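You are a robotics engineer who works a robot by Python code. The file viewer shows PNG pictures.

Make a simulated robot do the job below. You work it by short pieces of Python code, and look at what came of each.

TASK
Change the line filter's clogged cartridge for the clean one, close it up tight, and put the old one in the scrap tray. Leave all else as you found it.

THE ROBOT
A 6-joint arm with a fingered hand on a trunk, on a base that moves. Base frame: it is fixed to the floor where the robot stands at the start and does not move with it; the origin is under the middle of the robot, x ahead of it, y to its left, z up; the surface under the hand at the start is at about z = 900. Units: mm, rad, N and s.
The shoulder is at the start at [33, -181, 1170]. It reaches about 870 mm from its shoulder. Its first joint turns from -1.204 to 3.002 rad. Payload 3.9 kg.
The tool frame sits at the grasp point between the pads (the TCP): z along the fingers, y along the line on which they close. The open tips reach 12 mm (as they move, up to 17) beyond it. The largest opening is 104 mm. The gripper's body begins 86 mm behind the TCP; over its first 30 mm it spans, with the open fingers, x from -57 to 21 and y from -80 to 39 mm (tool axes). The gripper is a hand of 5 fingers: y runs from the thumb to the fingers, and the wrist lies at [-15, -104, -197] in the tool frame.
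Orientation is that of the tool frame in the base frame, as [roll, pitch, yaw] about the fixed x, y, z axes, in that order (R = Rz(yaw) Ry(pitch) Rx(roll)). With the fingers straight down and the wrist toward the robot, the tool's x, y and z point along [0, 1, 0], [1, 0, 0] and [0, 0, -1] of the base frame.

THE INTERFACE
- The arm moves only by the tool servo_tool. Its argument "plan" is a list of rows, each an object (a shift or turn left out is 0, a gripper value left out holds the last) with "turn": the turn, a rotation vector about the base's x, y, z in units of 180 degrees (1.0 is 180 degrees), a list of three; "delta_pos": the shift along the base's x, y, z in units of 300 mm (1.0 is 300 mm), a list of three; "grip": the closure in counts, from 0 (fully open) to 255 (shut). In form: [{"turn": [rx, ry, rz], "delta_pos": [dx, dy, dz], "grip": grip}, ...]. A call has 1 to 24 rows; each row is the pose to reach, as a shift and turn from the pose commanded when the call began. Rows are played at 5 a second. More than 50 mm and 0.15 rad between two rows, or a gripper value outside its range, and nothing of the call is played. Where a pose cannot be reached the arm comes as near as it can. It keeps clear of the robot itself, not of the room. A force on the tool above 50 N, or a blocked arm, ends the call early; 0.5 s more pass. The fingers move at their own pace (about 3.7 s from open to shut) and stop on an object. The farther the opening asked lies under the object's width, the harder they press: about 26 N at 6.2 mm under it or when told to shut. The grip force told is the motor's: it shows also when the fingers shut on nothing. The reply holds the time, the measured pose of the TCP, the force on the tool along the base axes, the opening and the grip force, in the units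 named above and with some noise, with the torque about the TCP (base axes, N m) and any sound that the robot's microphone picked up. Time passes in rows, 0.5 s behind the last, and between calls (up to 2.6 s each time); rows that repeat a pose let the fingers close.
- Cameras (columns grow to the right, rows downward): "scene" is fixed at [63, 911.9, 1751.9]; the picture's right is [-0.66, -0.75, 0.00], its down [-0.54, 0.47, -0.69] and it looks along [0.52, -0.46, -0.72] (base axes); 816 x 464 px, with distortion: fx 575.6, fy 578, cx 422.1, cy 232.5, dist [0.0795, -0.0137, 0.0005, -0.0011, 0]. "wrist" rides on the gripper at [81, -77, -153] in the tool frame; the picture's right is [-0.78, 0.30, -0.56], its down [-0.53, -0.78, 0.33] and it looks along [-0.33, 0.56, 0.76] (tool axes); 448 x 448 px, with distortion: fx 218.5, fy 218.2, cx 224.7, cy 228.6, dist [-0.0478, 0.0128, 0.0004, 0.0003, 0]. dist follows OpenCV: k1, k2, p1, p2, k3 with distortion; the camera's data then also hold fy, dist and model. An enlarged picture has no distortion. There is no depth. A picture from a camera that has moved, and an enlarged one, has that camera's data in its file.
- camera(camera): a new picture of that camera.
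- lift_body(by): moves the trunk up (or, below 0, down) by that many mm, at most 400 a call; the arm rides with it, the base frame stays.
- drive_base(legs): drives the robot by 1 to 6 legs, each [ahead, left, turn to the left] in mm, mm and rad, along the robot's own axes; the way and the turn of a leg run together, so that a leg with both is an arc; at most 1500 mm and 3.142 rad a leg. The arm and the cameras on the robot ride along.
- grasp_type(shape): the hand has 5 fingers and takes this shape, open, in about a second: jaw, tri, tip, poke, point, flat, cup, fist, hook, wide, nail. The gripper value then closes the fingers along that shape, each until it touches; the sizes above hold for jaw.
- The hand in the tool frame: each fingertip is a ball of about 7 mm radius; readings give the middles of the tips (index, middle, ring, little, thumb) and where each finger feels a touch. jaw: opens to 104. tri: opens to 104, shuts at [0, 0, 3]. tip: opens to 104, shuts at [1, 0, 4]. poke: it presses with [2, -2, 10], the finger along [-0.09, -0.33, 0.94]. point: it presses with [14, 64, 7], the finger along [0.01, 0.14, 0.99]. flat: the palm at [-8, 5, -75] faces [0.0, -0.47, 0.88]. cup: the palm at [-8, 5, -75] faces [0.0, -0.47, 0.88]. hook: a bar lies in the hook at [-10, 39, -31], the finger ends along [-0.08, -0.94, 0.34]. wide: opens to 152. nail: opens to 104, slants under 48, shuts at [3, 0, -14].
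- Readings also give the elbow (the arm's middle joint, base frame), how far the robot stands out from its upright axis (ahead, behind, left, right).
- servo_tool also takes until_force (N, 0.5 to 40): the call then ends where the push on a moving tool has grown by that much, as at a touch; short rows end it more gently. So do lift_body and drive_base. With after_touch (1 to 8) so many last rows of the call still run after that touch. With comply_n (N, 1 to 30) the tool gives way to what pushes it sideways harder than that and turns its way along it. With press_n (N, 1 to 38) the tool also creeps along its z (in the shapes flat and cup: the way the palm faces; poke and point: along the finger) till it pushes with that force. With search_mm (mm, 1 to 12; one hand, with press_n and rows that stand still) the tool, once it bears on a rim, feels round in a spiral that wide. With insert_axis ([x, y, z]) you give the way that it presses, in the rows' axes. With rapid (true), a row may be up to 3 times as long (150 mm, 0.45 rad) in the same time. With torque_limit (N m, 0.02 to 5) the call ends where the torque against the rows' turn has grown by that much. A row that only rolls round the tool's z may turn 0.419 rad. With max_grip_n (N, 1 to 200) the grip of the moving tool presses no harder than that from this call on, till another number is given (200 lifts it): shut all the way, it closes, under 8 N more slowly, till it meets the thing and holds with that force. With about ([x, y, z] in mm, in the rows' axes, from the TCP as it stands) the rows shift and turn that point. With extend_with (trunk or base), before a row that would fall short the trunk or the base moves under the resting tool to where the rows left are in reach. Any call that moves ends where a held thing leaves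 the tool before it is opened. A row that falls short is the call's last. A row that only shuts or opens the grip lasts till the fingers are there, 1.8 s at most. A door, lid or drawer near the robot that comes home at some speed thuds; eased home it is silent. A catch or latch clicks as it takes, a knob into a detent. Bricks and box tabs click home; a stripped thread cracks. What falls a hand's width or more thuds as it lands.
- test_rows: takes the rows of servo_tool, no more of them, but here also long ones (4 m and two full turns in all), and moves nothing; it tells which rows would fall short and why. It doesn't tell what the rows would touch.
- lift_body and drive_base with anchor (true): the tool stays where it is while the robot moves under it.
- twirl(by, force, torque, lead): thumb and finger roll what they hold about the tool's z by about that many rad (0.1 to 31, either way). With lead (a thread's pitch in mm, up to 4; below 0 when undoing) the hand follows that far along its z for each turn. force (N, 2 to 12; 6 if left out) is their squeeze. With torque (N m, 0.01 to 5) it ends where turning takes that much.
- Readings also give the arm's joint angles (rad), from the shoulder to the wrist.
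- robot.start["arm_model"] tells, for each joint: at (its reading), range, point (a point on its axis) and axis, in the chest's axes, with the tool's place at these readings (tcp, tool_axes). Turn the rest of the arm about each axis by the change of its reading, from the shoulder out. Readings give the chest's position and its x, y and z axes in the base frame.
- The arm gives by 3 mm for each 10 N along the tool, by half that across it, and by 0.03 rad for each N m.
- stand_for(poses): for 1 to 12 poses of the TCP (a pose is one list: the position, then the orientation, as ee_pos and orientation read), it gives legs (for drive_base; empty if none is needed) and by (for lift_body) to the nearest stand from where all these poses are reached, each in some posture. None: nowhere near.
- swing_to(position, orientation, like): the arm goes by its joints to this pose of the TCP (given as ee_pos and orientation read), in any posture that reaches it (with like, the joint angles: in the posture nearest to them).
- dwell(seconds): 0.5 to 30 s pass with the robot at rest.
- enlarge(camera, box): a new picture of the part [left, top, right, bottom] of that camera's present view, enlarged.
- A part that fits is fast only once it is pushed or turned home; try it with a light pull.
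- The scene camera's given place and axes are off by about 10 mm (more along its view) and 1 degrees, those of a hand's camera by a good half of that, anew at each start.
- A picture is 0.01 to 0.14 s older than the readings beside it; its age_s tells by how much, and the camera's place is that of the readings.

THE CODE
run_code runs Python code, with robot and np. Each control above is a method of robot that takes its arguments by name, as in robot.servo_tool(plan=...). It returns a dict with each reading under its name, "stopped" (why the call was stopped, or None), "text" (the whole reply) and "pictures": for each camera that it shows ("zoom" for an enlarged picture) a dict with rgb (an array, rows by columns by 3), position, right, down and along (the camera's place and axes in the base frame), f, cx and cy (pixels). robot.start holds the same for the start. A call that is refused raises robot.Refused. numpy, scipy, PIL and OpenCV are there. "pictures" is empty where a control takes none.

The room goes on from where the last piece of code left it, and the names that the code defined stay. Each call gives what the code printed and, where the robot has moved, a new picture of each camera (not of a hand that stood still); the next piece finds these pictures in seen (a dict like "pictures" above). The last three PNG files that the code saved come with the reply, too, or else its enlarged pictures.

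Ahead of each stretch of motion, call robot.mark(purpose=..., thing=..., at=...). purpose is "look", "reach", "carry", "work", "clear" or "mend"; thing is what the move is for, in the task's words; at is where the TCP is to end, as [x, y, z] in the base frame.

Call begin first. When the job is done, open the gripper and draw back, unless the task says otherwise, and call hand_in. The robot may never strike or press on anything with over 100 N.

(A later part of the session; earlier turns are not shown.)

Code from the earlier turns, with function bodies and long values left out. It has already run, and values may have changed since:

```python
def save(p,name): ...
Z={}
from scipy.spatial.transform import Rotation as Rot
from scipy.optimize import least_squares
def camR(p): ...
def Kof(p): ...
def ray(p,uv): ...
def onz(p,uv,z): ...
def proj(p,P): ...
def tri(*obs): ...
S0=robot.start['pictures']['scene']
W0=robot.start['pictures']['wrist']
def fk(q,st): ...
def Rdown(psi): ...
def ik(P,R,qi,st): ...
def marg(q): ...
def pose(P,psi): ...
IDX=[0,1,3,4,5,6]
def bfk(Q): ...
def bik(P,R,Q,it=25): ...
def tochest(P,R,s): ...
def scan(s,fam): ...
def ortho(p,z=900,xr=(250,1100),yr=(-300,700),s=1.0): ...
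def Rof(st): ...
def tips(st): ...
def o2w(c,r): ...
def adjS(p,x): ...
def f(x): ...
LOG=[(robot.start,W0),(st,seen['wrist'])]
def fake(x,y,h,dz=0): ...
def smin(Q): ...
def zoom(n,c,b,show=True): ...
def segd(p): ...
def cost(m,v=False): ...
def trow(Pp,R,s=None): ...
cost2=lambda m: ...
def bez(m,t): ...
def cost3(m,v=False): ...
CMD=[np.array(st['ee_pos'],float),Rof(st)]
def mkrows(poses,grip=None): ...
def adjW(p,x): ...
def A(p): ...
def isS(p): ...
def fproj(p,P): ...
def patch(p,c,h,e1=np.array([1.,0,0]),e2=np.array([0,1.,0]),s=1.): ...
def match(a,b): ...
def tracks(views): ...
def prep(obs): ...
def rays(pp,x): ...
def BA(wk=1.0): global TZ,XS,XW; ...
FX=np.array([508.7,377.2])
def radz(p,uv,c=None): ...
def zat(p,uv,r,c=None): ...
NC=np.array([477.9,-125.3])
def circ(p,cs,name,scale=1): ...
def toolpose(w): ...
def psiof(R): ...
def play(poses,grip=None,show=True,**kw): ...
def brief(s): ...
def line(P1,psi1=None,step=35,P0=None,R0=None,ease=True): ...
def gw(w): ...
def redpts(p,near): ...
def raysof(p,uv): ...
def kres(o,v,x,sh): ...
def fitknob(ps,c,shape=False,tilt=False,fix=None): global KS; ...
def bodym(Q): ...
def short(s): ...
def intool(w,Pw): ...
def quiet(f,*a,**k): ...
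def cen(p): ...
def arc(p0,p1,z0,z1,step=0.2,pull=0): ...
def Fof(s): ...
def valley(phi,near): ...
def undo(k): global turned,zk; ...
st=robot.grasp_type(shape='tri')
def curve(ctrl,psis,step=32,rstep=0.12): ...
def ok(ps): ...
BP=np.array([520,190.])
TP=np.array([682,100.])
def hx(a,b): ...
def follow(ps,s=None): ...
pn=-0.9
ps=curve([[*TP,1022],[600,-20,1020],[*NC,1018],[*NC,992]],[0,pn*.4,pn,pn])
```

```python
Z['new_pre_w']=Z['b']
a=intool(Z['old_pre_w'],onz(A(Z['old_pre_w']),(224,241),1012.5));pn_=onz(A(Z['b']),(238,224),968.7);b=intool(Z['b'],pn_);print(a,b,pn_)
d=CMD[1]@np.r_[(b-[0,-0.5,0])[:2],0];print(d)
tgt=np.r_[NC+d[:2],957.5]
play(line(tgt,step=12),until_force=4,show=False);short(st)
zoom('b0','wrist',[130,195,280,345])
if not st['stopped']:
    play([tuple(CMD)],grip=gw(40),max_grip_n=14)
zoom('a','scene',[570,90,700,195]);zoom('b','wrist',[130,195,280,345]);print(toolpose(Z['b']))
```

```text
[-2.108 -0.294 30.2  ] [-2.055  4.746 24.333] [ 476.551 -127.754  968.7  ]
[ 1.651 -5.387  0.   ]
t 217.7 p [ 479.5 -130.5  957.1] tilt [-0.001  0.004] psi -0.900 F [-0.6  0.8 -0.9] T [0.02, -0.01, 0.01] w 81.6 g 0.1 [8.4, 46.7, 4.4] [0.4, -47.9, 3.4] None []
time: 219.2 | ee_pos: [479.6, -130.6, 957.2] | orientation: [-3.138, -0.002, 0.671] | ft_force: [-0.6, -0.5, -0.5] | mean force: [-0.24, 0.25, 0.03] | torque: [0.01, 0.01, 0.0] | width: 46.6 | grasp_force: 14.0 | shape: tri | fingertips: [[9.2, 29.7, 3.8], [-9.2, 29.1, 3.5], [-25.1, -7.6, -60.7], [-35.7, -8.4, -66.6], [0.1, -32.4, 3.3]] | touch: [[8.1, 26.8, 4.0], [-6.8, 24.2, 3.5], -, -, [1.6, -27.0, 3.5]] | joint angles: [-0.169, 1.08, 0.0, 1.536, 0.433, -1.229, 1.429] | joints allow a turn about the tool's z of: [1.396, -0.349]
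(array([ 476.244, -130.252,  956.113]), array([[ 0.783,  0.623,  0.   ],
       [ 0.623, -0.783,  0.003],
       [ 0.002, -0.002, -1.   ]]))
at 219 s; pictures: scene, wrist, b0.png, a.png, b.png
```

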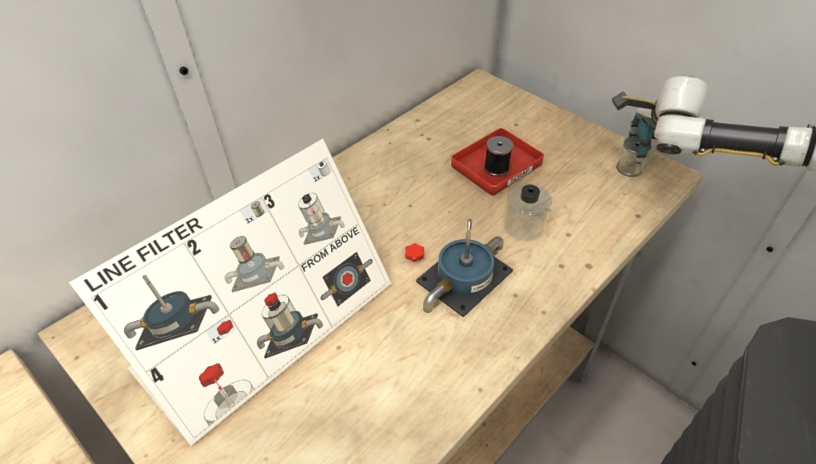

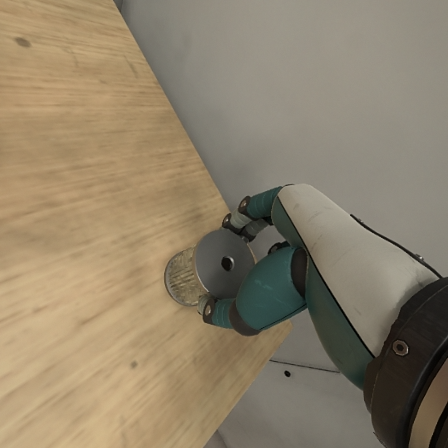

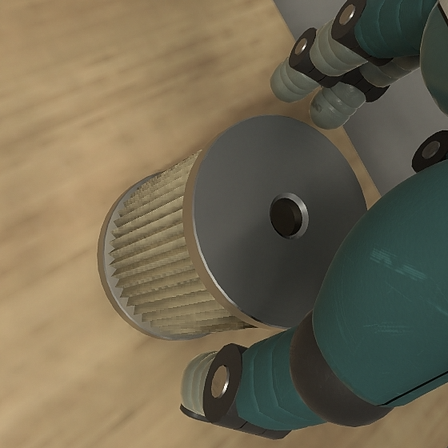

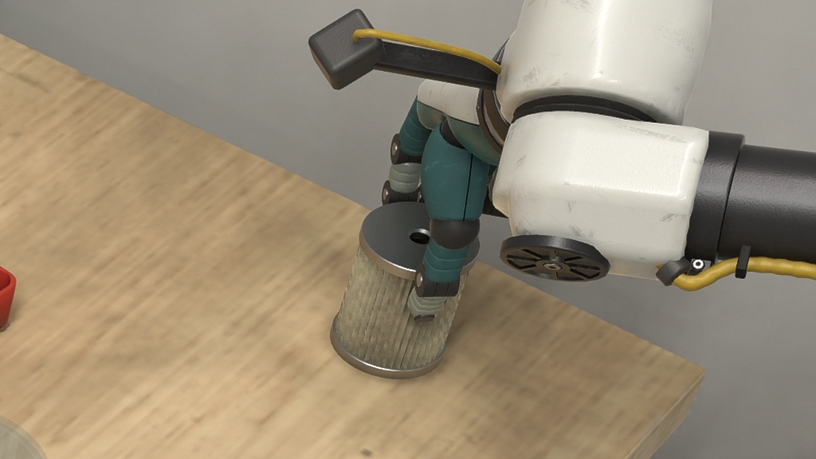

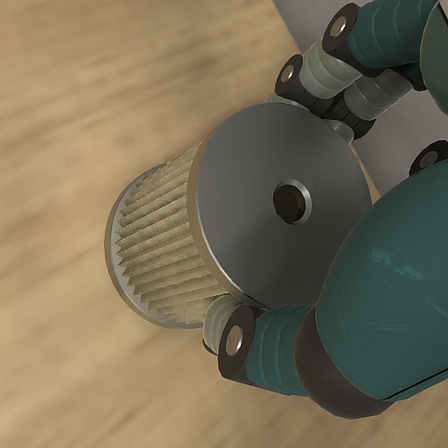

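```python
c0=CMD[0].copy()
ps=curve([[c0[0],c0[1]+5,990],[500,20,1050],[510,130,1136],[508.5,377.2,1136]],[-0.9,-0.5,0.0,0.5],step=34);o=follow(ps)
print(np.c_[np.array([p for p,r in ps]).round(),o])
robot.mark(purpose='carry',thing="clean cartridge",at=[508.5,377.2,1001])
if o[:,7].min()>0.05 and ok(ps):
    play(ps,show=False);short(st)
    zoom('a','scene',[425,160,525,240]);zoom('b','wrist',[130,195,280,345]);print(toolpose(Z['b']),st['joint angles'])
```

```text
[[ 480.    -127.     968.      -0.149    1.083    1.547    0.437   -1.258    1.415    0.       0.164]
 [ 481.    -119.     980.      -0.166    1.118    1.591    0.464   -1.272    1.43     0.       0.145]
 [ 482.    -106.     992.      -0.174    1.143    1.639    0.483   -1.289    1.432    0.       0.129]
 [ 485.     -89.    1003.      -0.164    1.15     1.688    0.491   -1.313    1.414    0.       0.12 ]
 [ 488.     -69.    1013.      -0.132    1.132    1.733    0.483   -1.347    1.368    0.       0.122]
 [ 491.     -46.    1023.      -0.078    1.088    1.774    0.461   -1.393    1.295    0.       0.135]
 [ 494.     -21.    1034.      -0.015    1.034    1.812    0.439   -1.442    1.205    0.       0.15 ]
 [ 497.       5.    1048.       0.052    0.977    1.849    0.423   -1.491    1.103    0.       0.165]
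 [ 501.      32.    1063.       0.123    0.919    1.883    0.415   -1.54     0.991    0.       0.178]
 [ 503.      58.    1081.       0.198    0.864    1.913    0.419   -1.589    0.871    0.       0.19 ]
 [ 506.      85.    1099.       0.278    0.807    1.937    0.432   -1.641    0.746    0.       0.201]
 [ 507.     115.    1112.       0.36     0.712    1.946    0.406   -1.702    0.618    0.       0.224]
 [ 508.     146.    1120.       0.433    0.602    1.945    0.358   -1.756    0.499    0.       0.25 ]
 [ 508.     178.    1125.       0.494    0.493    1.934    0.301   -1.797    0.39     0.       0.276]
 [ 509.     208.    1129.       0.545    0.39     1.916    0.245   -1.824    0.294    0.       0.301]
 [ 509.     238.    1132.       0.587    0.297    1.892    0.191   -1.838    0.209    0.       0.325]
 [ 509.     265.    1133.       0.622    0.214    1.864    0.144   -1.843    0.137    0.       0.347]
 [ 509.     291.    1134.       0.651    0.143    1.834    0.104   -1.841    0.077    0.       0.367]
 [ 509.     314.    1135.       0.675    0.082    1.802    0.071   -1.834    0.027    0.       0.385]
 [ 509.     334.    1136.       0.696    0.031    1.772    0.045   -1.824   -0.013    0.       0.401]
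 [ 509.     351.    1136.       0.712   -0.01     1.743    0.025   -1.813   -0.045    0.       0.414]
 [ 509.     366.    1136.       0.726   -0.043    1.718    0.01    -1.803   -0.07     0.       0.425]
 [ 508.     377.    1136.       0.736   -0.067    1.697   -0.001   -1.793   -0.088    0.       0.434]]
23 every row is in reach
t 224.3 p [ 510.   377.6 1134.5] tilt [-0.005 -0.002] psi 0.494 F [-0.8  0.4 -0.4] T [0.02, -0.02, 0.01] w 45.2 g 13.6 [9.2, 29.7, 3.8] [0.3, -33.1, 3.1] None []
(array([ 509.871,  376.902, 1134.535]), array([[-0.474,  0.88 , -0.004],
       [ 0.88 ,  0.474, -0.002],
       [ 0.   , -0.005, -1.   ]])) [0.735, -0.061, 0.0, 1.71, 0.003, -1.803, -0.082]
at 224 s; pictures: scene, wrist, a.png, b.png
```

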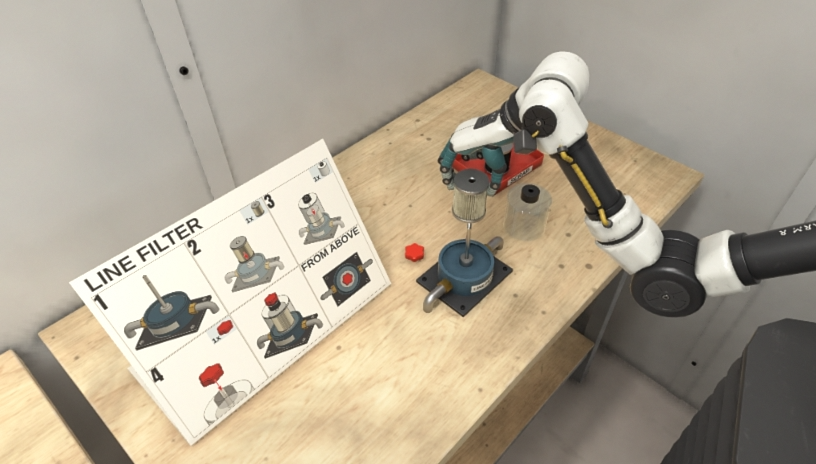

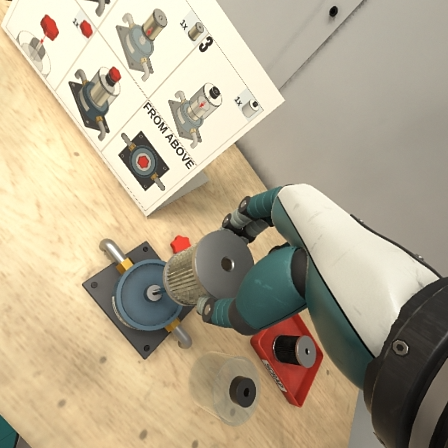

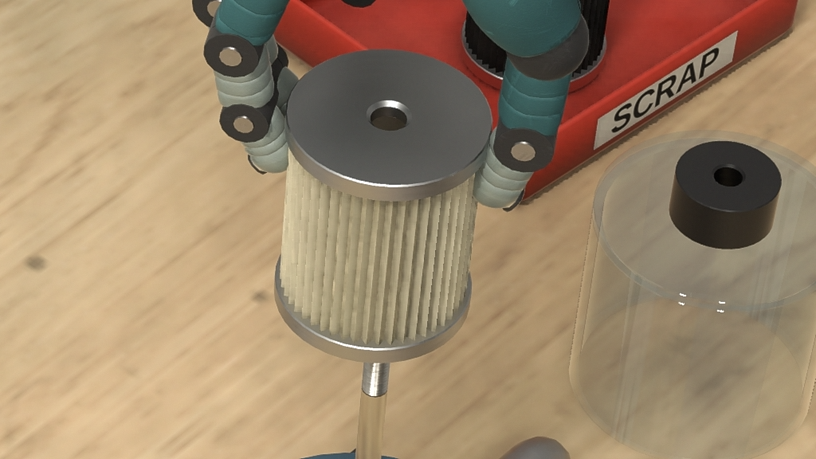

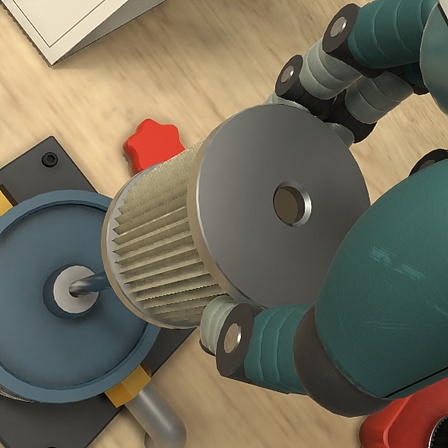

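```python
def fitcirc(obs,c,r):
    rs=[raysof(p,uv) for p,uv in obs]
    def f(x): return np.concatenate([np.linalg.norm((o+v*((x[2]-o[2])/v[:,2])[:,None])[:,:2]-x[:2],axis=1)-r for o,v in rs])
    s=least_squares(f,c);return s.x,np.abs(s.fun).max().round(2)
tn=tri((A(Z['a']),(388,115)),(A(Z['b']),(293,203)));to=tri((A(Z['old_up_s']),(403,87)),(A(Z['old_up_w']),(302,211)));print(tn,to)
bn=fitcirc([(Z['a'],[(275,297),(300,339),(340,358),(375,362),(410,357),(450,337),(471,303)]),(Z['b'],[(102,235),(108,277),(130,307),(165,326),(190,329),(112,198)])],[508,377,1077],28.5)
bo=fitcirc([(Z['old_up_s'],[(349,176),(365,200),(395,209),(428,201),(446,178)]),(Z['old_up_w'],[(114,243),(121,284),(145,318),(180,336),(200,339),(123,205)])],[508,377,1077],28.5);print(bn,bo)
print(onz(A(Z['bare']),(406,56),1057.7),onz(A(Z['bare']),(388,274),955))
circ(Z['a'],[(bn[0],28.5,bn[0][2]),(tn[0],28.5,tn[0][2])],'a.png');circ(Z['b'],[(bn[0],28.5,bn[0][2]),(tn[0],28.5,tn[0][2]),(FX,11,955),(FX,51.5,950)],'b.png',2)
```

```text
(array([ 511.144,  378.821, 1146.741]), [np.float64(0.23859473897331998), np.float64(0.23859473897326328)]) (array([ 509.413,  377.231, 1147.082]), [np.float64(0.9038377735681722), np.float64(0.9038377735682465)])
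(array([ 510.141,  379.675, 1077.156]), np.float64(1.31)) (array([ 509.895,  375.733, 1076.192]), np.float64(1.57))
[ 507.498  378.468 1057.7  ] [508.495 376.43  955.   ]
at 224 s; pictures: a.png, b.png
```

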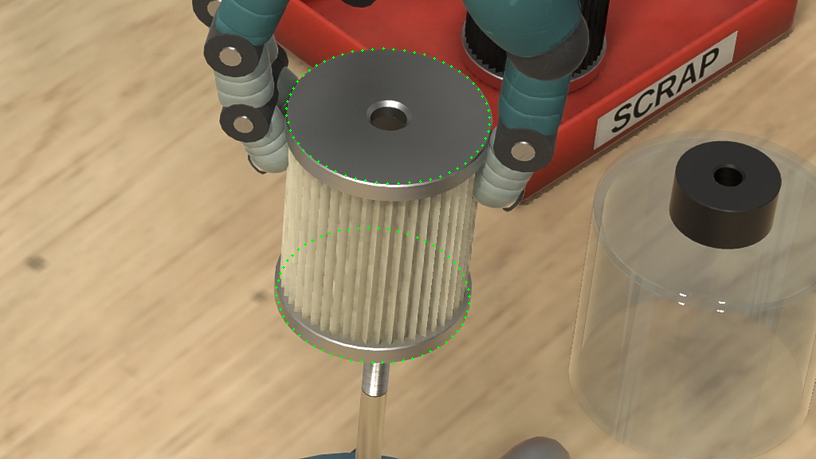

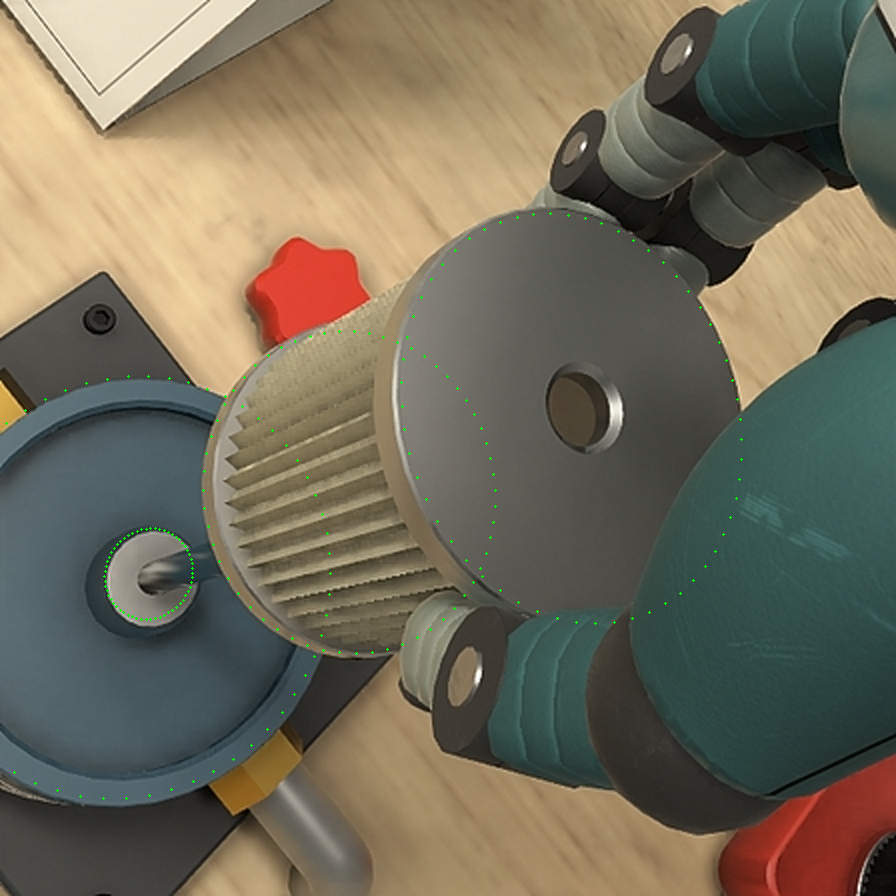

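```python
IC=np.array([506.6,375.6])
robot.mark(purpose='carry',thing="clean cartridge",at=[*IC,1001])
ps=line([*IC,1124],step=7,ease=False);ps+=line([*IC,1030],step=6,ease=False,P0=ps[-1][0])
play(ps,until_force=4,show=False);short(st)
if not st['stopped'] and np.abs(Fof(st)).max()<3:
    play(line([*IC,995],step=3,ease=False),until_force=5,show=False);short(st)
zoom('a','scene',[430,210,510,290]);zoom('b','wrist',[130,195,280,345]);print(toolpose(Z['b']));save(Z['old_seat'],'c.png')
```

```text
t 228.9 p [ 508.3  375.4 1045.9] tilt [-0.002  0.   ] psi 0.493 F [ 1.3 -0.5 -0.5] T [0.01, -0.01, 0.04] w 45.4 g 13.3 [9.2, 29.7, 3.8] [-1.0, -33.8, 3.2] stopped in row 17: the force on the tool changed by as much as was asked; the commanded pose now lies on the row's line, as far along as the tool got []
(array([ 508.162,  374.421, 1046.006]), array([[-0.474,  0.881, -0.002],
       [ 0.881,  0.474, -0.001],
       [ 0.   , -0.003, -1.   ]]))
at 229 s; pictures: scene, wrist, a.png, b.png, c.png
```

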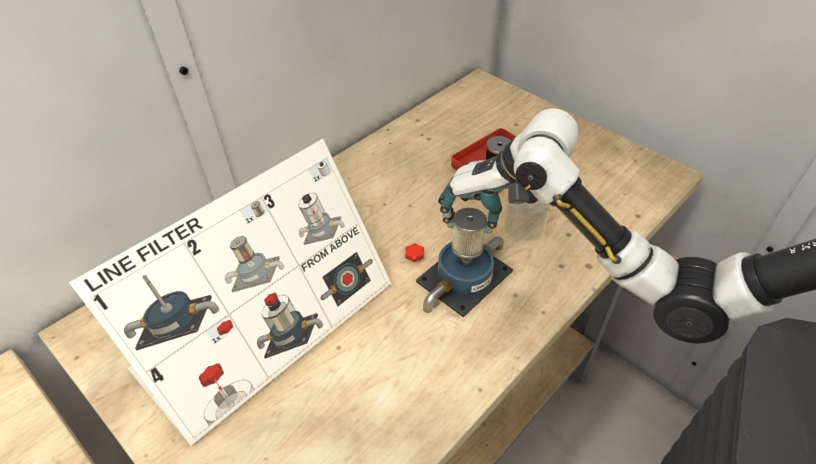

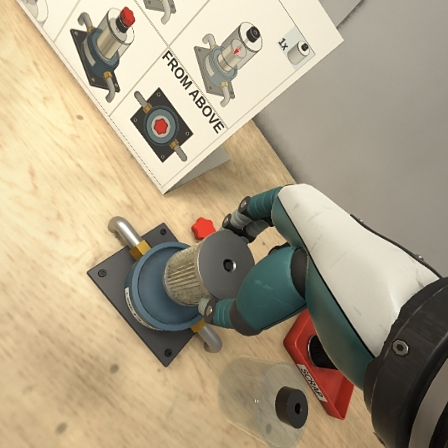

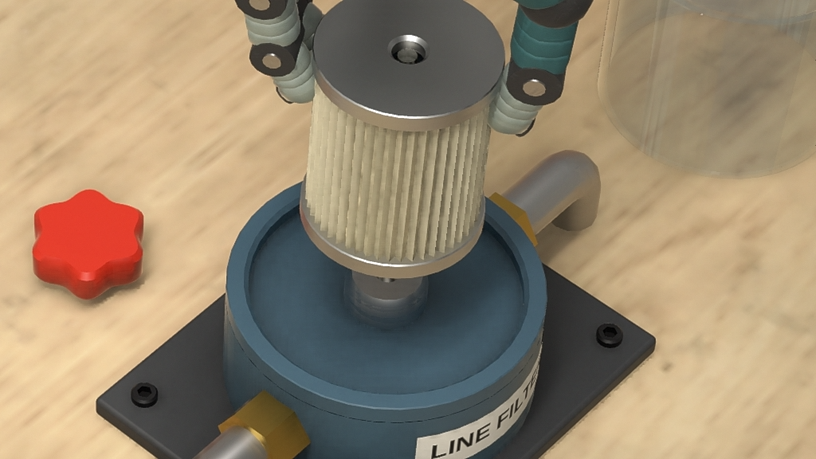

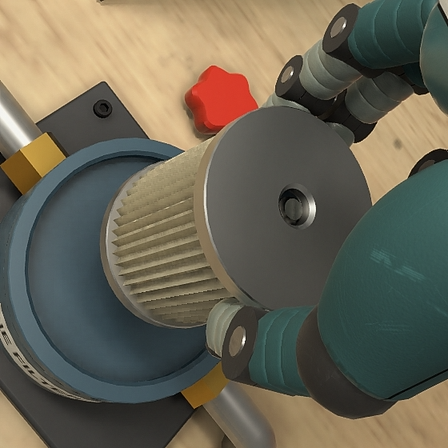

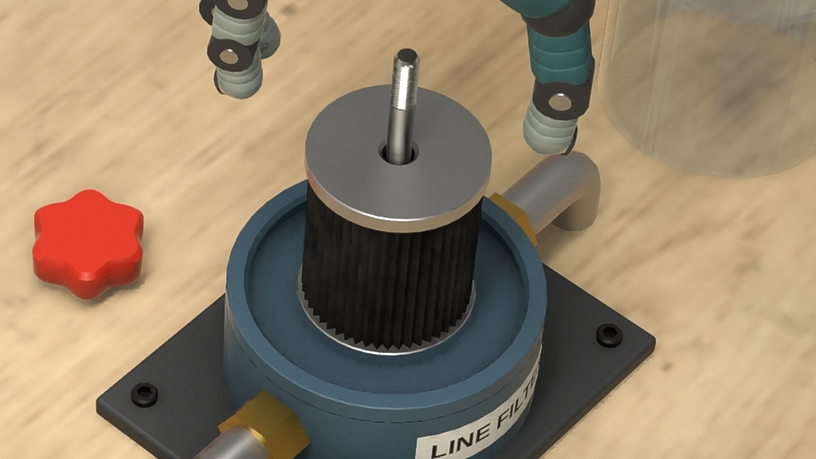

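```python
CMD[:]=[np.r_[IC,1046.5],Rdown(0.5)];IC=IC+[0.2,0.2]
play(line([*IC,994],step=4,ease=False),until_force=8,show=False);short(st)
zoom('a','scene',[430,210,510,290]);zoom('b','wrist',[130,195,280,345]);print(toolpose(Z['b']))
```

```text
t 231.9 p [ 508.3  374.4 1011.9] tilt [-0.     0.003] psi 0.501 F [ 2.  -2.6 -0.6] T [0.0, -0.01, 0.01] w 44.4 g 14.2 [9.2, 29.7, 3.8] [0.7, -32.9, 3.6] stopped in row 12: the force on the tool changed by as much as was asked; the commanded pose now lies on the row's line, as far along as the tool got []
(array([ 509.533,  374.537, 1011.014]), array([[-0.48 ,  0.877,  0.002],
       [ 0.877,  0.48 ,  0.002],
       [ 0.   ,  0.003, -1.   ]]))
at 232 s; pictures: scene, wrist, a.png, b.png
```

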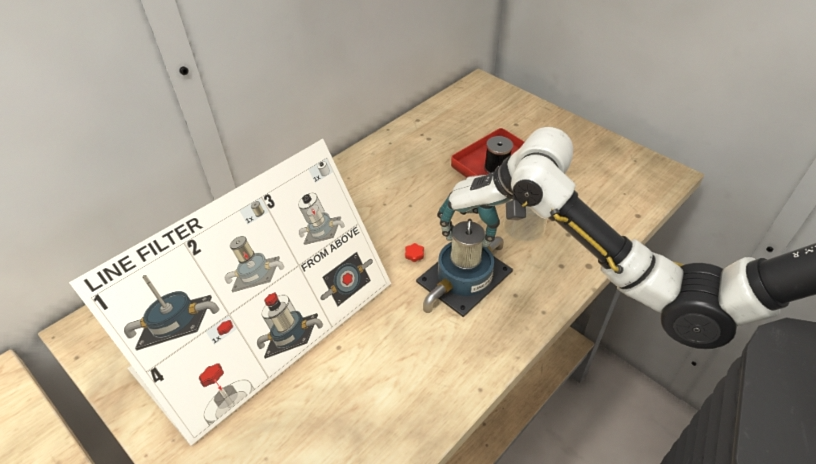

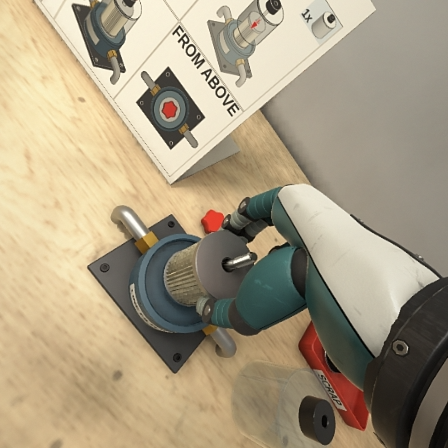

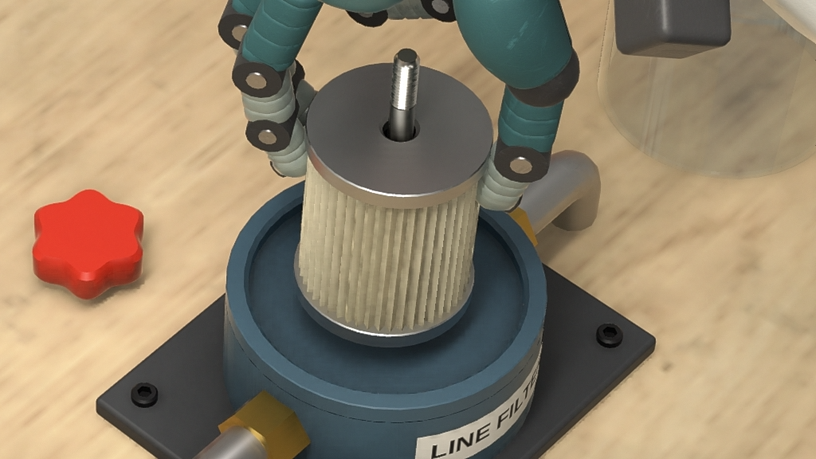

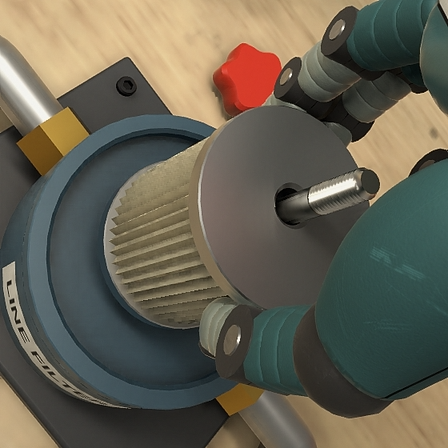

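```python
CMD[:]=[np.r_[IC,1012.3],Rdown(0.5)];IC=IC+[0.5,-0.6];Rt=Rot.from_rotvec([-0.0186,-0.0143,0]).as_matrix()@Rdown(0.5)
robot.mark(purpose='work',thing="clean cartridge",at=[*IC,1001])
ps=[(np.r_[IC,1011.5],Rt)];ps+=line([*IC,993],step=2.5,ease=False,P0=ps[0][0],R0=Rt)
play(ps,until_force=12,show=False);short(st)
zoom('a','scene',[430,210,510,290]);zoom('b','wrist',[130,195,280,345]);print(toolpose(Z['b']))
```

```text
t 234.2 p [508.7 375.6 999.6] tilt [ 0.02 -0.02] psi 0.497 F [ 2.3 -3.4 10.7] T [-0.03, 0.08, -0.01] w 45.2 g 14.6 [9.2, 29.7, 3.8] [-0.1, -33.2, 3.1] None []
(array([509.438, 373.44 , 998.792]), array([[-0.477,  0.879,  0.019],
       [ 0.878,  0.477, -0.019],
       [-0.026,  0.007, -1.   ]]))
at 234 s; pictures: scene, wrist, a.png, b.png
```

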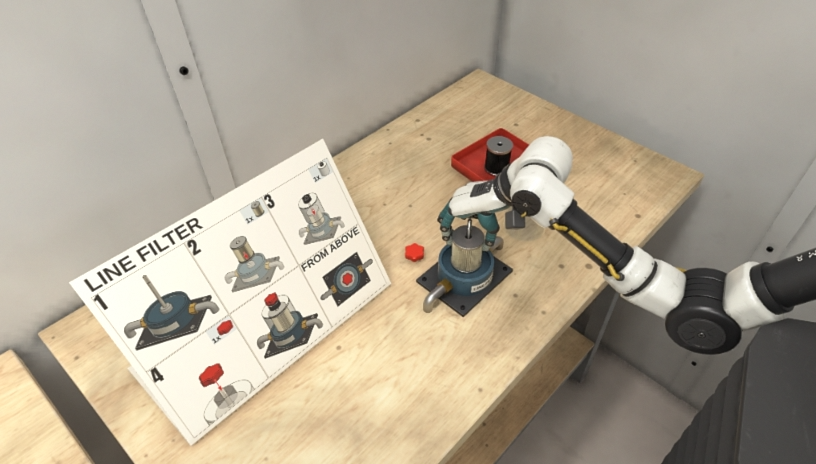

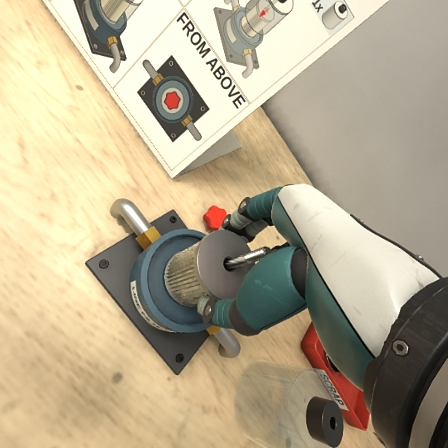

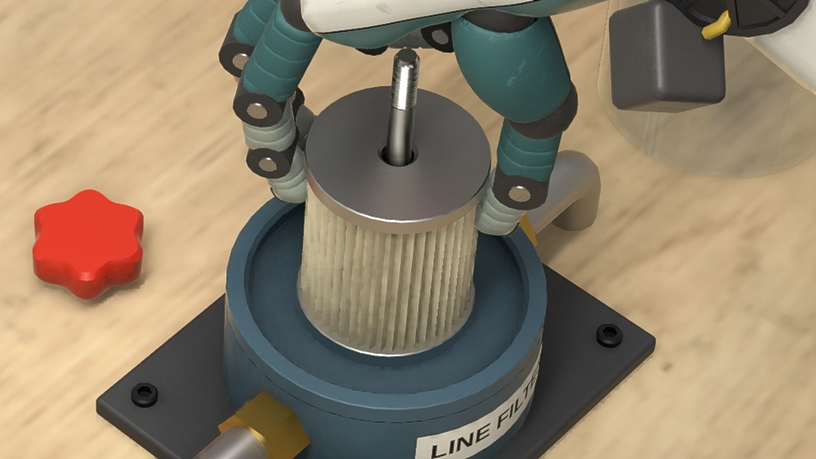

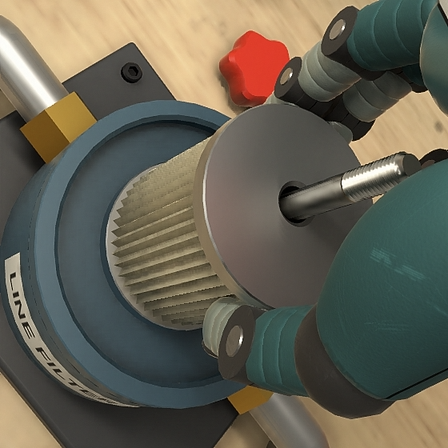

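```python
robot.mark(purpose='clear',thing="clean cartridge",at=[*IC,1085])
play([(np.r_[IC,1000.5],Rt)]*2,grip=gw(70),show=False);short(st)
robot.mark(purpose='reach',thing="line filter's bowl",at=[*BP,997])
ps=curve([[*IC,1060],[*IC,1105],[*BP,1095],[*BP,1030]],[0.5,0.5,0.6,0.6],step=32);print(np.array([p for p,r in ps]).round())
g=[gw(70) if p[1]>340 else gw(58) for p,r in ps]
if ok(ps): play(ps,grip=g,show=False);short(st)
zoom('c','scene',[430,210,510,290]);zoom('a','scene',[490,150,590,245]);zoom('b','wrist',[130,195,280,345]);print(toolpose(Z['b']))
```

```text
t 235.2 p [508.5 375.2 998.7] tilt [ 0.011 -0.021] psi 0.499 F [ 0.8 -0.5  0.3] T [-0.02, 0.02, 0.0] w 69.9 g 0.1 [9.2, 42.1, 4.9] [0.5, -44.3, 2.8] None []
[[ 507.  375. 1012.]
 [ 507.  375. 1028.]
 [ 507.  375. 1048.]
 [ 507.  375. 1072.]
 [ 508.  366. 1094.]
 [ 510.  338. 1100.]
 [ 512.  308. 1101.]
 [ 514.  278. 1100.]
 [ 516.  250. 1096.]
 [ 518.  225. 1087.]
 [ 519.  206. 1073.]
 [ 520.  195. 1057.]
 [ 520.  191. 1041.]
 [ 520.  190. 1030.]]
14 every row is in reach
t 238.4 p [ 520.   189.8 1028.3] tilt [ 0.    -0.001] psi 0.594 F [ 0.5  0.  -0.6] T [0.02, 0.0, 0.01] w 56.8 g 0.1 [9.2, 36.0, 4.1] [0.4, -36.7, 3.4] None []
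(array([ 520.777,  189.135, 1028.523]), array([[-0.56 ,  0.829, -0.   ],
       [ 0.829,  0.56 , -0.   ],
       [-0.   , -0.   , -1.   ]]))
at 238 s; pictures: scene, wrist, c.png, a.png, b.png
```

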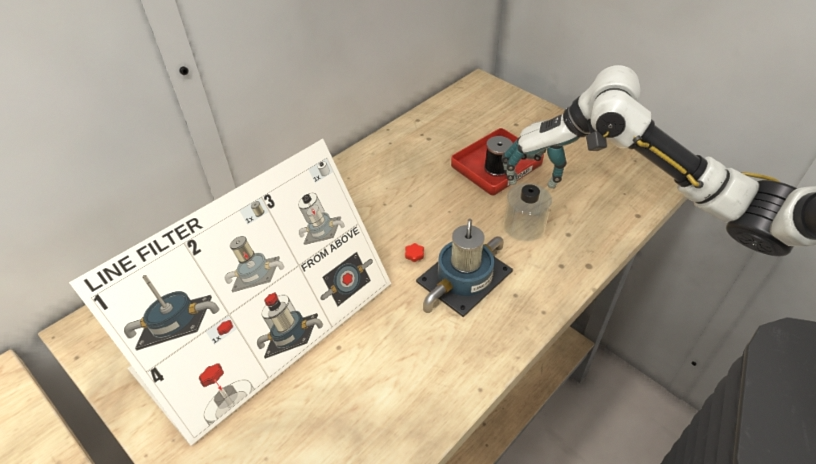

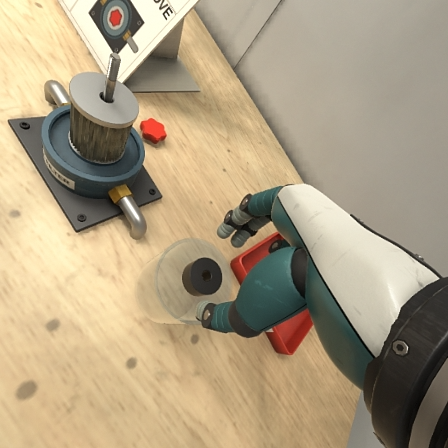

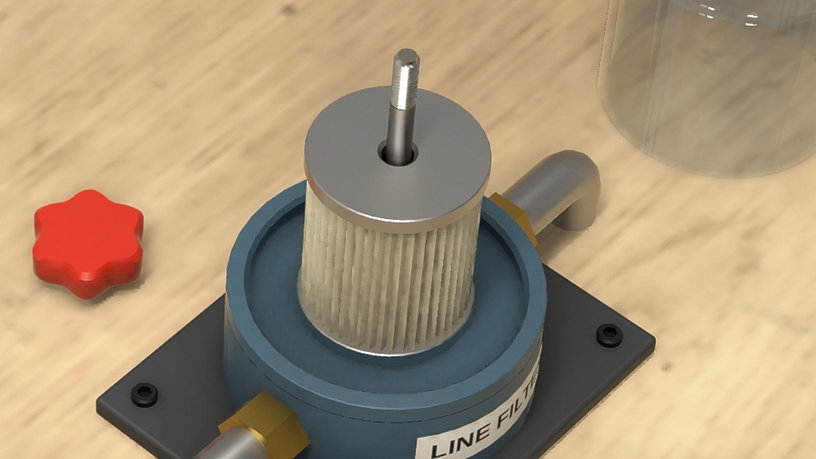

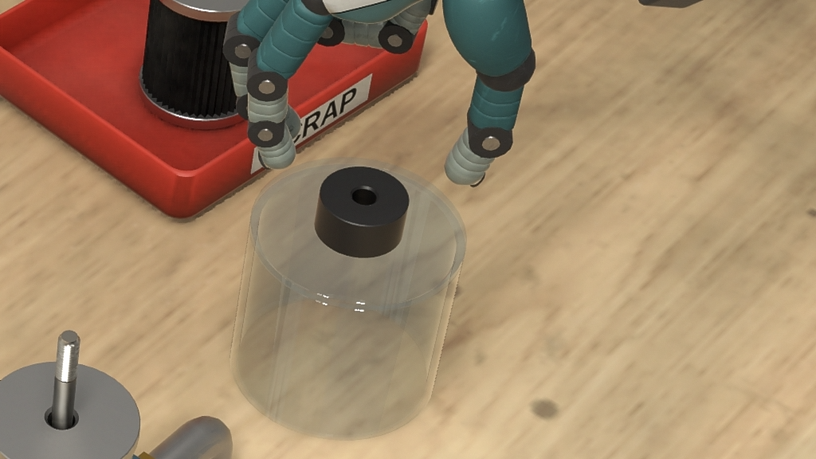

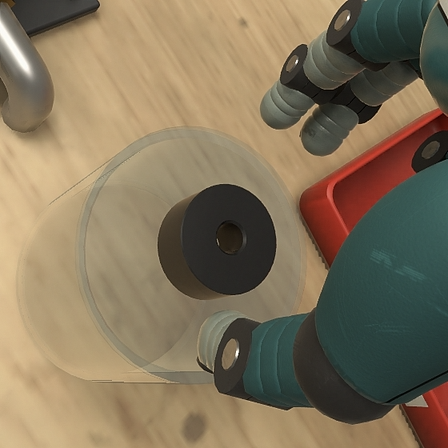

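```python
zoom('knob_side_w','wrist',[125,105,180,160],False)
a=intool(Z['bowl_dn_w'],onz(A(Z['bowl_dn_w']),(314,192),1002));b=intool(Z['b'],onz(A(Z['b']),(230,237),1002));print(a,b)
d=CMD[1]@np.r_[(b-a)[:2],0];print(d)
tgt=np.r_[BP+d[:2],997.0]
play(line(tgt,step=12),until_force=4,show=False);short(st)
if not st['stopped']:
    play([tuple(CMD)],grip=gw(20),max_grip_n=15)
    zoom('b0','wrist',[100,190,280,370])
    if st['grasp_force']>12 and 25<st['width']<32:
        robot.mark(purpose='carry',thing="line filter's bowl",at=[508,377.2,1040])
        ps=curve([[*tgt[:2],1150],[514,270,1175],[508,377.2,1170]],[0.6]*3);print(np.array([p for p,r in ps]).round())
        if ok(ps): play(ps,show=False);short(st)
zoom('a','scene',[405,130,545,310]);zoom('b','wrist',[100,190,280,370]);print(toolpose(Z['b']))
```

```text
[-1.407  0.212 -6.926] [-1.985  0.416 26.523]
[ 0.494 -0.362  0.   ]
t 240.1 p [521.  188.8 997. ] tilt [-0.004 -0.   ] psi 0.602 F [-0.2 -0.1  0.7] T [0.0, 0.02, 0.0] w 56.8 g 0.1 [9.2, 36.0, 4.1] [0.4, -36.7, 3.4] None []
time: 241.7 | ee_pos: [520.9, 188.8, 996.6] | orientation: [-3.138, -0.002, 2.173] | ft_force: [0.0, -0.1, -0.1] | mean force: [-0.2, 0.05, 0.15] | torque: [-0.03, -0.03, 0.01] | width: 29.1 | grasp_force: 14.9 | shape: tri | fingertips: [[8.6, 19.7, 2.6], [-8.8, 21.1, 3.7], [-24.5, -8.1, -61.3], [-36.4, -8.4, -67.2], [0.0, -23.1, 2.2]] | touch: [[7.9, 15.3, 2.5], [-8.8, 15.2, 4.0], -, -, [-0.4, -17.0, 3.1]] | joint angles: [0.312, 0.565, 0.0, 1.724, 0.675, -1.374, -0.117] | joints allow a turn about the tool's z of: [2.269, -1.396]
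[[ 520.  190. 1009.]
 [ 520.  190. 1025.]
 [ 520.  191. 1046.]
 [ 520.  193. 1071.]
 [ 520.  196. 1099.]
 [ 519.  203. 1128.]
 [ 518.  218. 1155.]
 [ 516.  246. 1166.]
 [ 514.  276. 1170.]
 [ 512.  303. 1171.]
 [ 511.  328. 1171.]
 [ 510.  349. 1171.]
 [ 509.  365. 1171.]
 [ 508.  377. 1170.]]
14 every row is in reach
t 245.2 p [ 508.3  377.2 1169.5] tilt [-0.004 -0.   ] psi 0.602 F [-1.6  0.4 -2.1] T [-0.04, -0.02, 0.01] w 28.8 g 15.0 [8.6, 19.7, 2.6] [0.0, -23.1, 2.2] None []
(array([ 510.225,  375.669, 1168.856]), array([[-0.567,  0.824, -0.001],
       [ 0.824,  0.567,  0.001],
       [ 0.001, -0.   , -1.   ]]))
at 245 s; pictures: scene, wrist, b0.png, a.png, b.png
```

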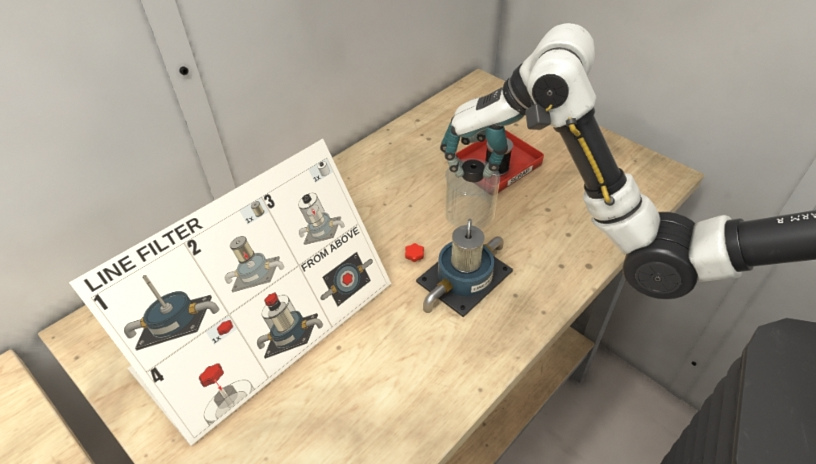

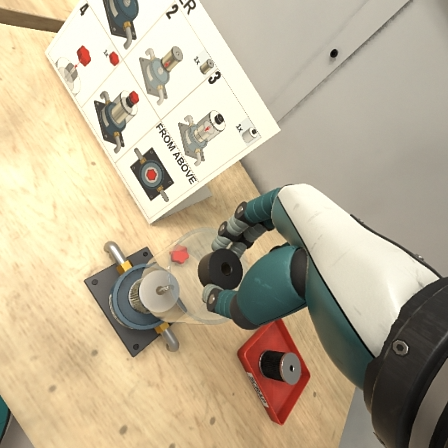

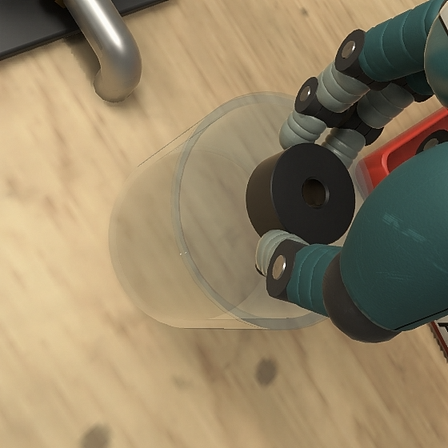

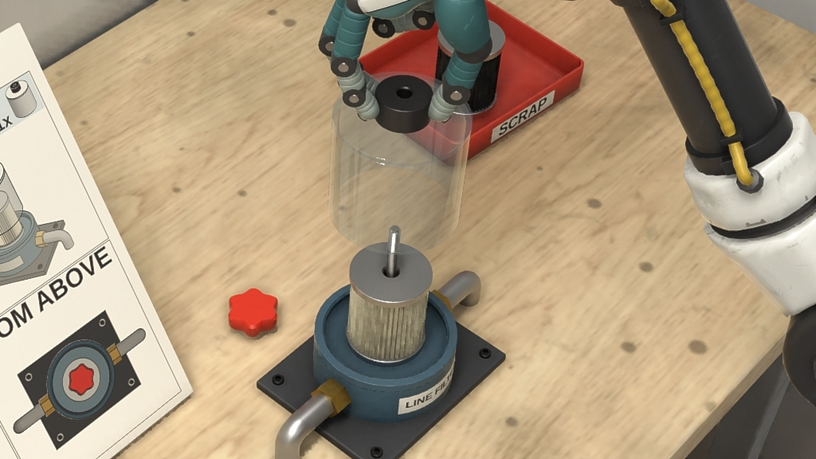

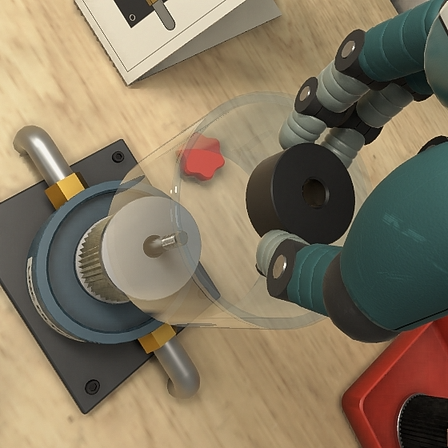

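```python
play(line([507.4,376.9,1085],step=16),show=False);short(st)
zoom('a','scene',[435,180,510,245]);zoom('b','wrist',[160,215,280,335]);print(toolpose(Z['b']))
```

```text
t 247.1 p [ 507.4  377.7 1082.6] tilt [-0.002  0.002] psi 0.605 F [ 0.1 -0.3 -1.7] T [-0.03, 0.0, 0.0] w 28.8 g 15.2 [8.6, 19.7, 2.6] [0.0, -23.1, 2.2] None []
(array([ 509.92 ,  376.128, 1082.633]), array([[-0.568,  0.823, -0.002],
       [ 0.823,  0.568, -0.001],
       [ 0.   , -0.002, -1.   ]]))
at 247 s; pictures: scene, wrist, a.png, b.png
```

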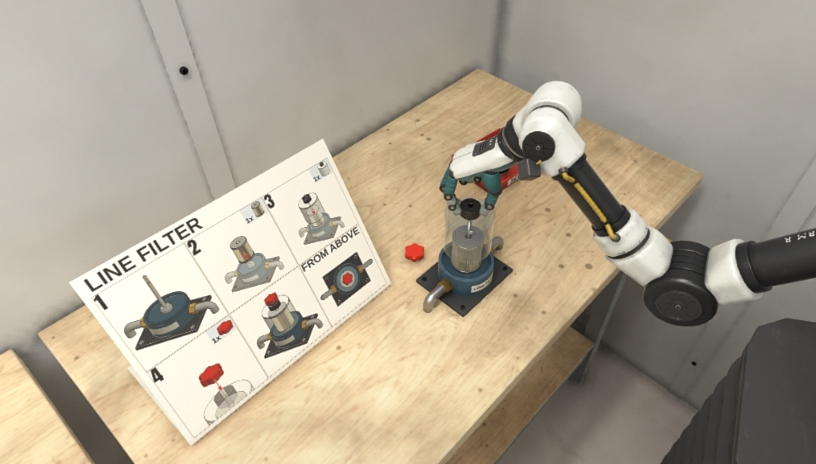

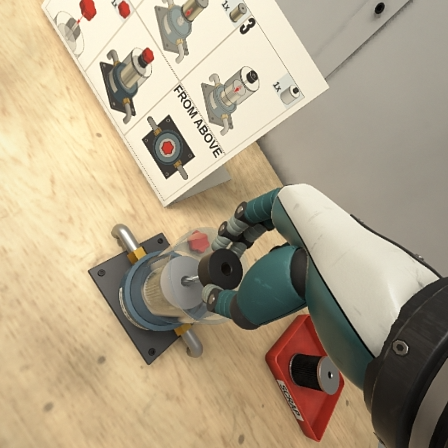

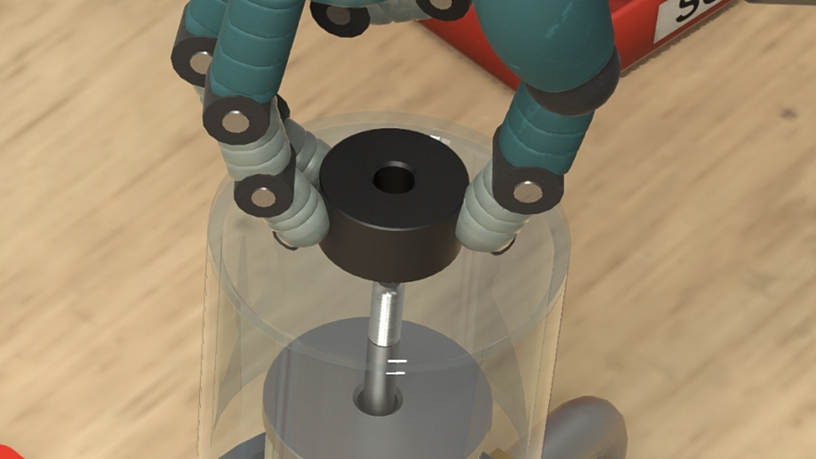

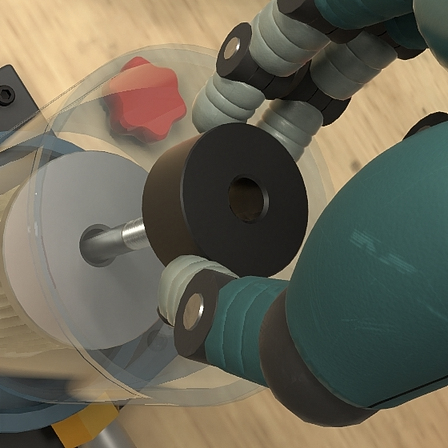

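```python
play(line([507.3,376.8,1035],step=3.5,ease=False),until_force=9,show=False);short(st)
zoom('a','scene',[415,205,525,315]);zoom('b','wrist',[160,215,280,335]);print(toolpose(Z['b']));save(Z['filt_closed'],'c.png')
```

```text
t 250.4 p [ 507.5  378.  1038.6] tilt [0.003 0.001] psi 0.602 F [ 0.3 -0.1  7. ] T [-0.05, 0.03, -0.08] w 29.1 g 14.8 [8.6, 19.7, 2.6] [0.0, -23.1, 2.2] None []
(array([ 507.905,  376.461, 1038.424]), array([[-0.567,  0.824,  0.003],
       [ 0.824,  0.567,  0.002],
       [ 0.   ,  0.004, -1.   ]]))
at 250 s; pictures: scene, wrist, a.png, b.png, c.png
```

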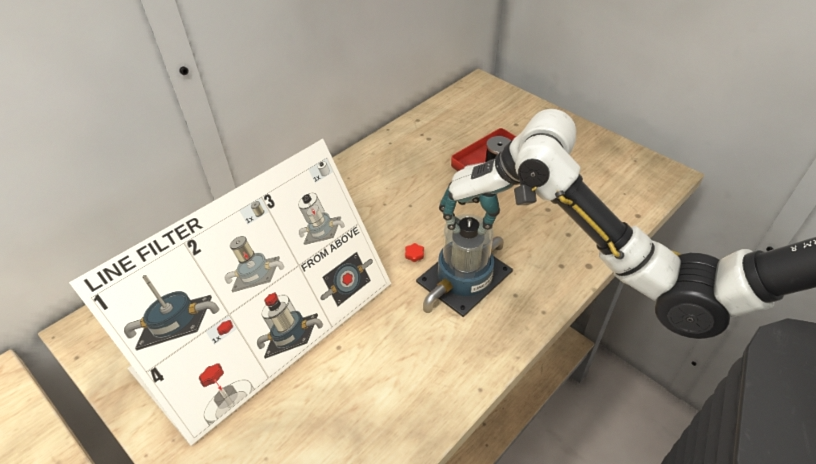

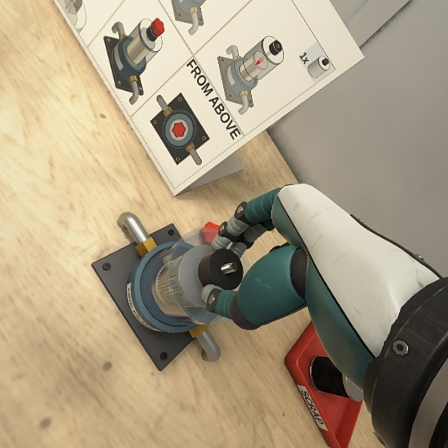

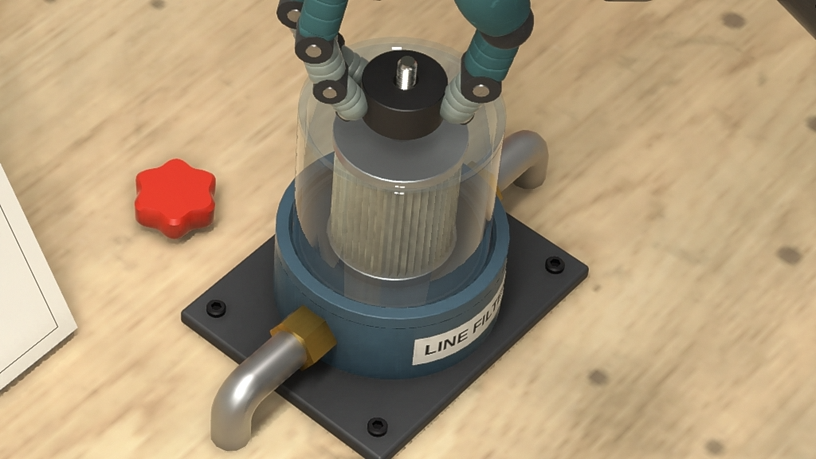

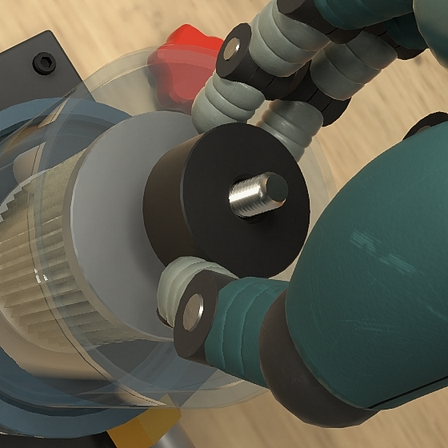

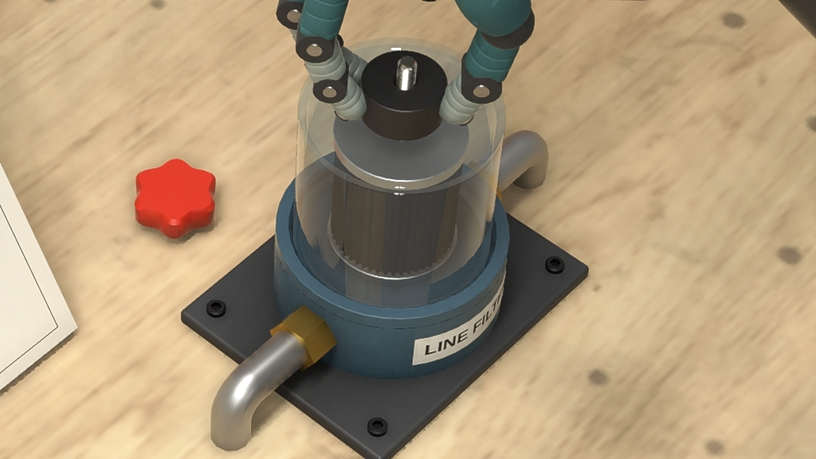

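```python
zoom('kt','scene',[392,235,437,272],False)
KT=fitknob([Z['kt'],Z['knob_side_w'],Z['old_pre_w']],np.array([614,413,914.5]));KT=fitknob([Z['kt']],np.array([614,413,914.2]),fix=[0,0,1])
for pk in [1.867,1.6,1.344]:
    ps=curve([[507.3,376.8,1105],[*KT[:2],1095],[*KT[:2],1030],[*KT[:2],911]],[0.6,pk*.9,pk,pk],step=40,rstep=.135);o=follow(ps);print(pk,o[-1],o[:,7].min());ok(ps[-24:])
```

```text
knob [613.017 413.918 916.887   0.292  -0.      0.     18.287   1.787  13.307   0.021] med 0.5
knob [614.666 412.321 914.2     0.292   0.      0.     18.398   1.788  13.307   0.021] med 0.14
1.867 [ 1.094  0.099  0.402  0.635 -1.489 -1.636  0.302  0.034] 0.03190909479281999
18 would fall short: row 11, 12, 13, 14, 15, 16, 17, 18 (row 11: the arm is stretched; short by 16.0 mm and 0.122 rad; the last pose is in reach with the trunk moved by -300.0 mm; with extend_with the robot looks for a place from which the rows are in reach)
1.6 [ 1.079  0.102  0.403  0.645 -1.324 -1.411  0.219  0.035] 0.034002075528967356
16 would fall short: row 10, 11, 12, 13, 14, 15, 16 (row 10: the arm is stretched; short by 20.0 mm and 0.105 rad; the last pose is in reach with the trunk moved by -200.0 mm; with extend_with the robot looks for a place from which the rows are in reach)
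1.344 [ 1.027  0.094  0.478  0.608 -1.193 -1.16   0.135  0.067] 0.06533673929586427
14 would fall short: row 9, 10, 11, 12, 13, 14 (row 9: the arm is stretched; short by 11.0 mm and 0.017 rad; the last pose is in reach with the trunk moved by -250.0 mm; with extend_with the robot looks for a place from which the rows are in reach)
at 250 s; pictures: scene, wrist, 300_zoom.png
```

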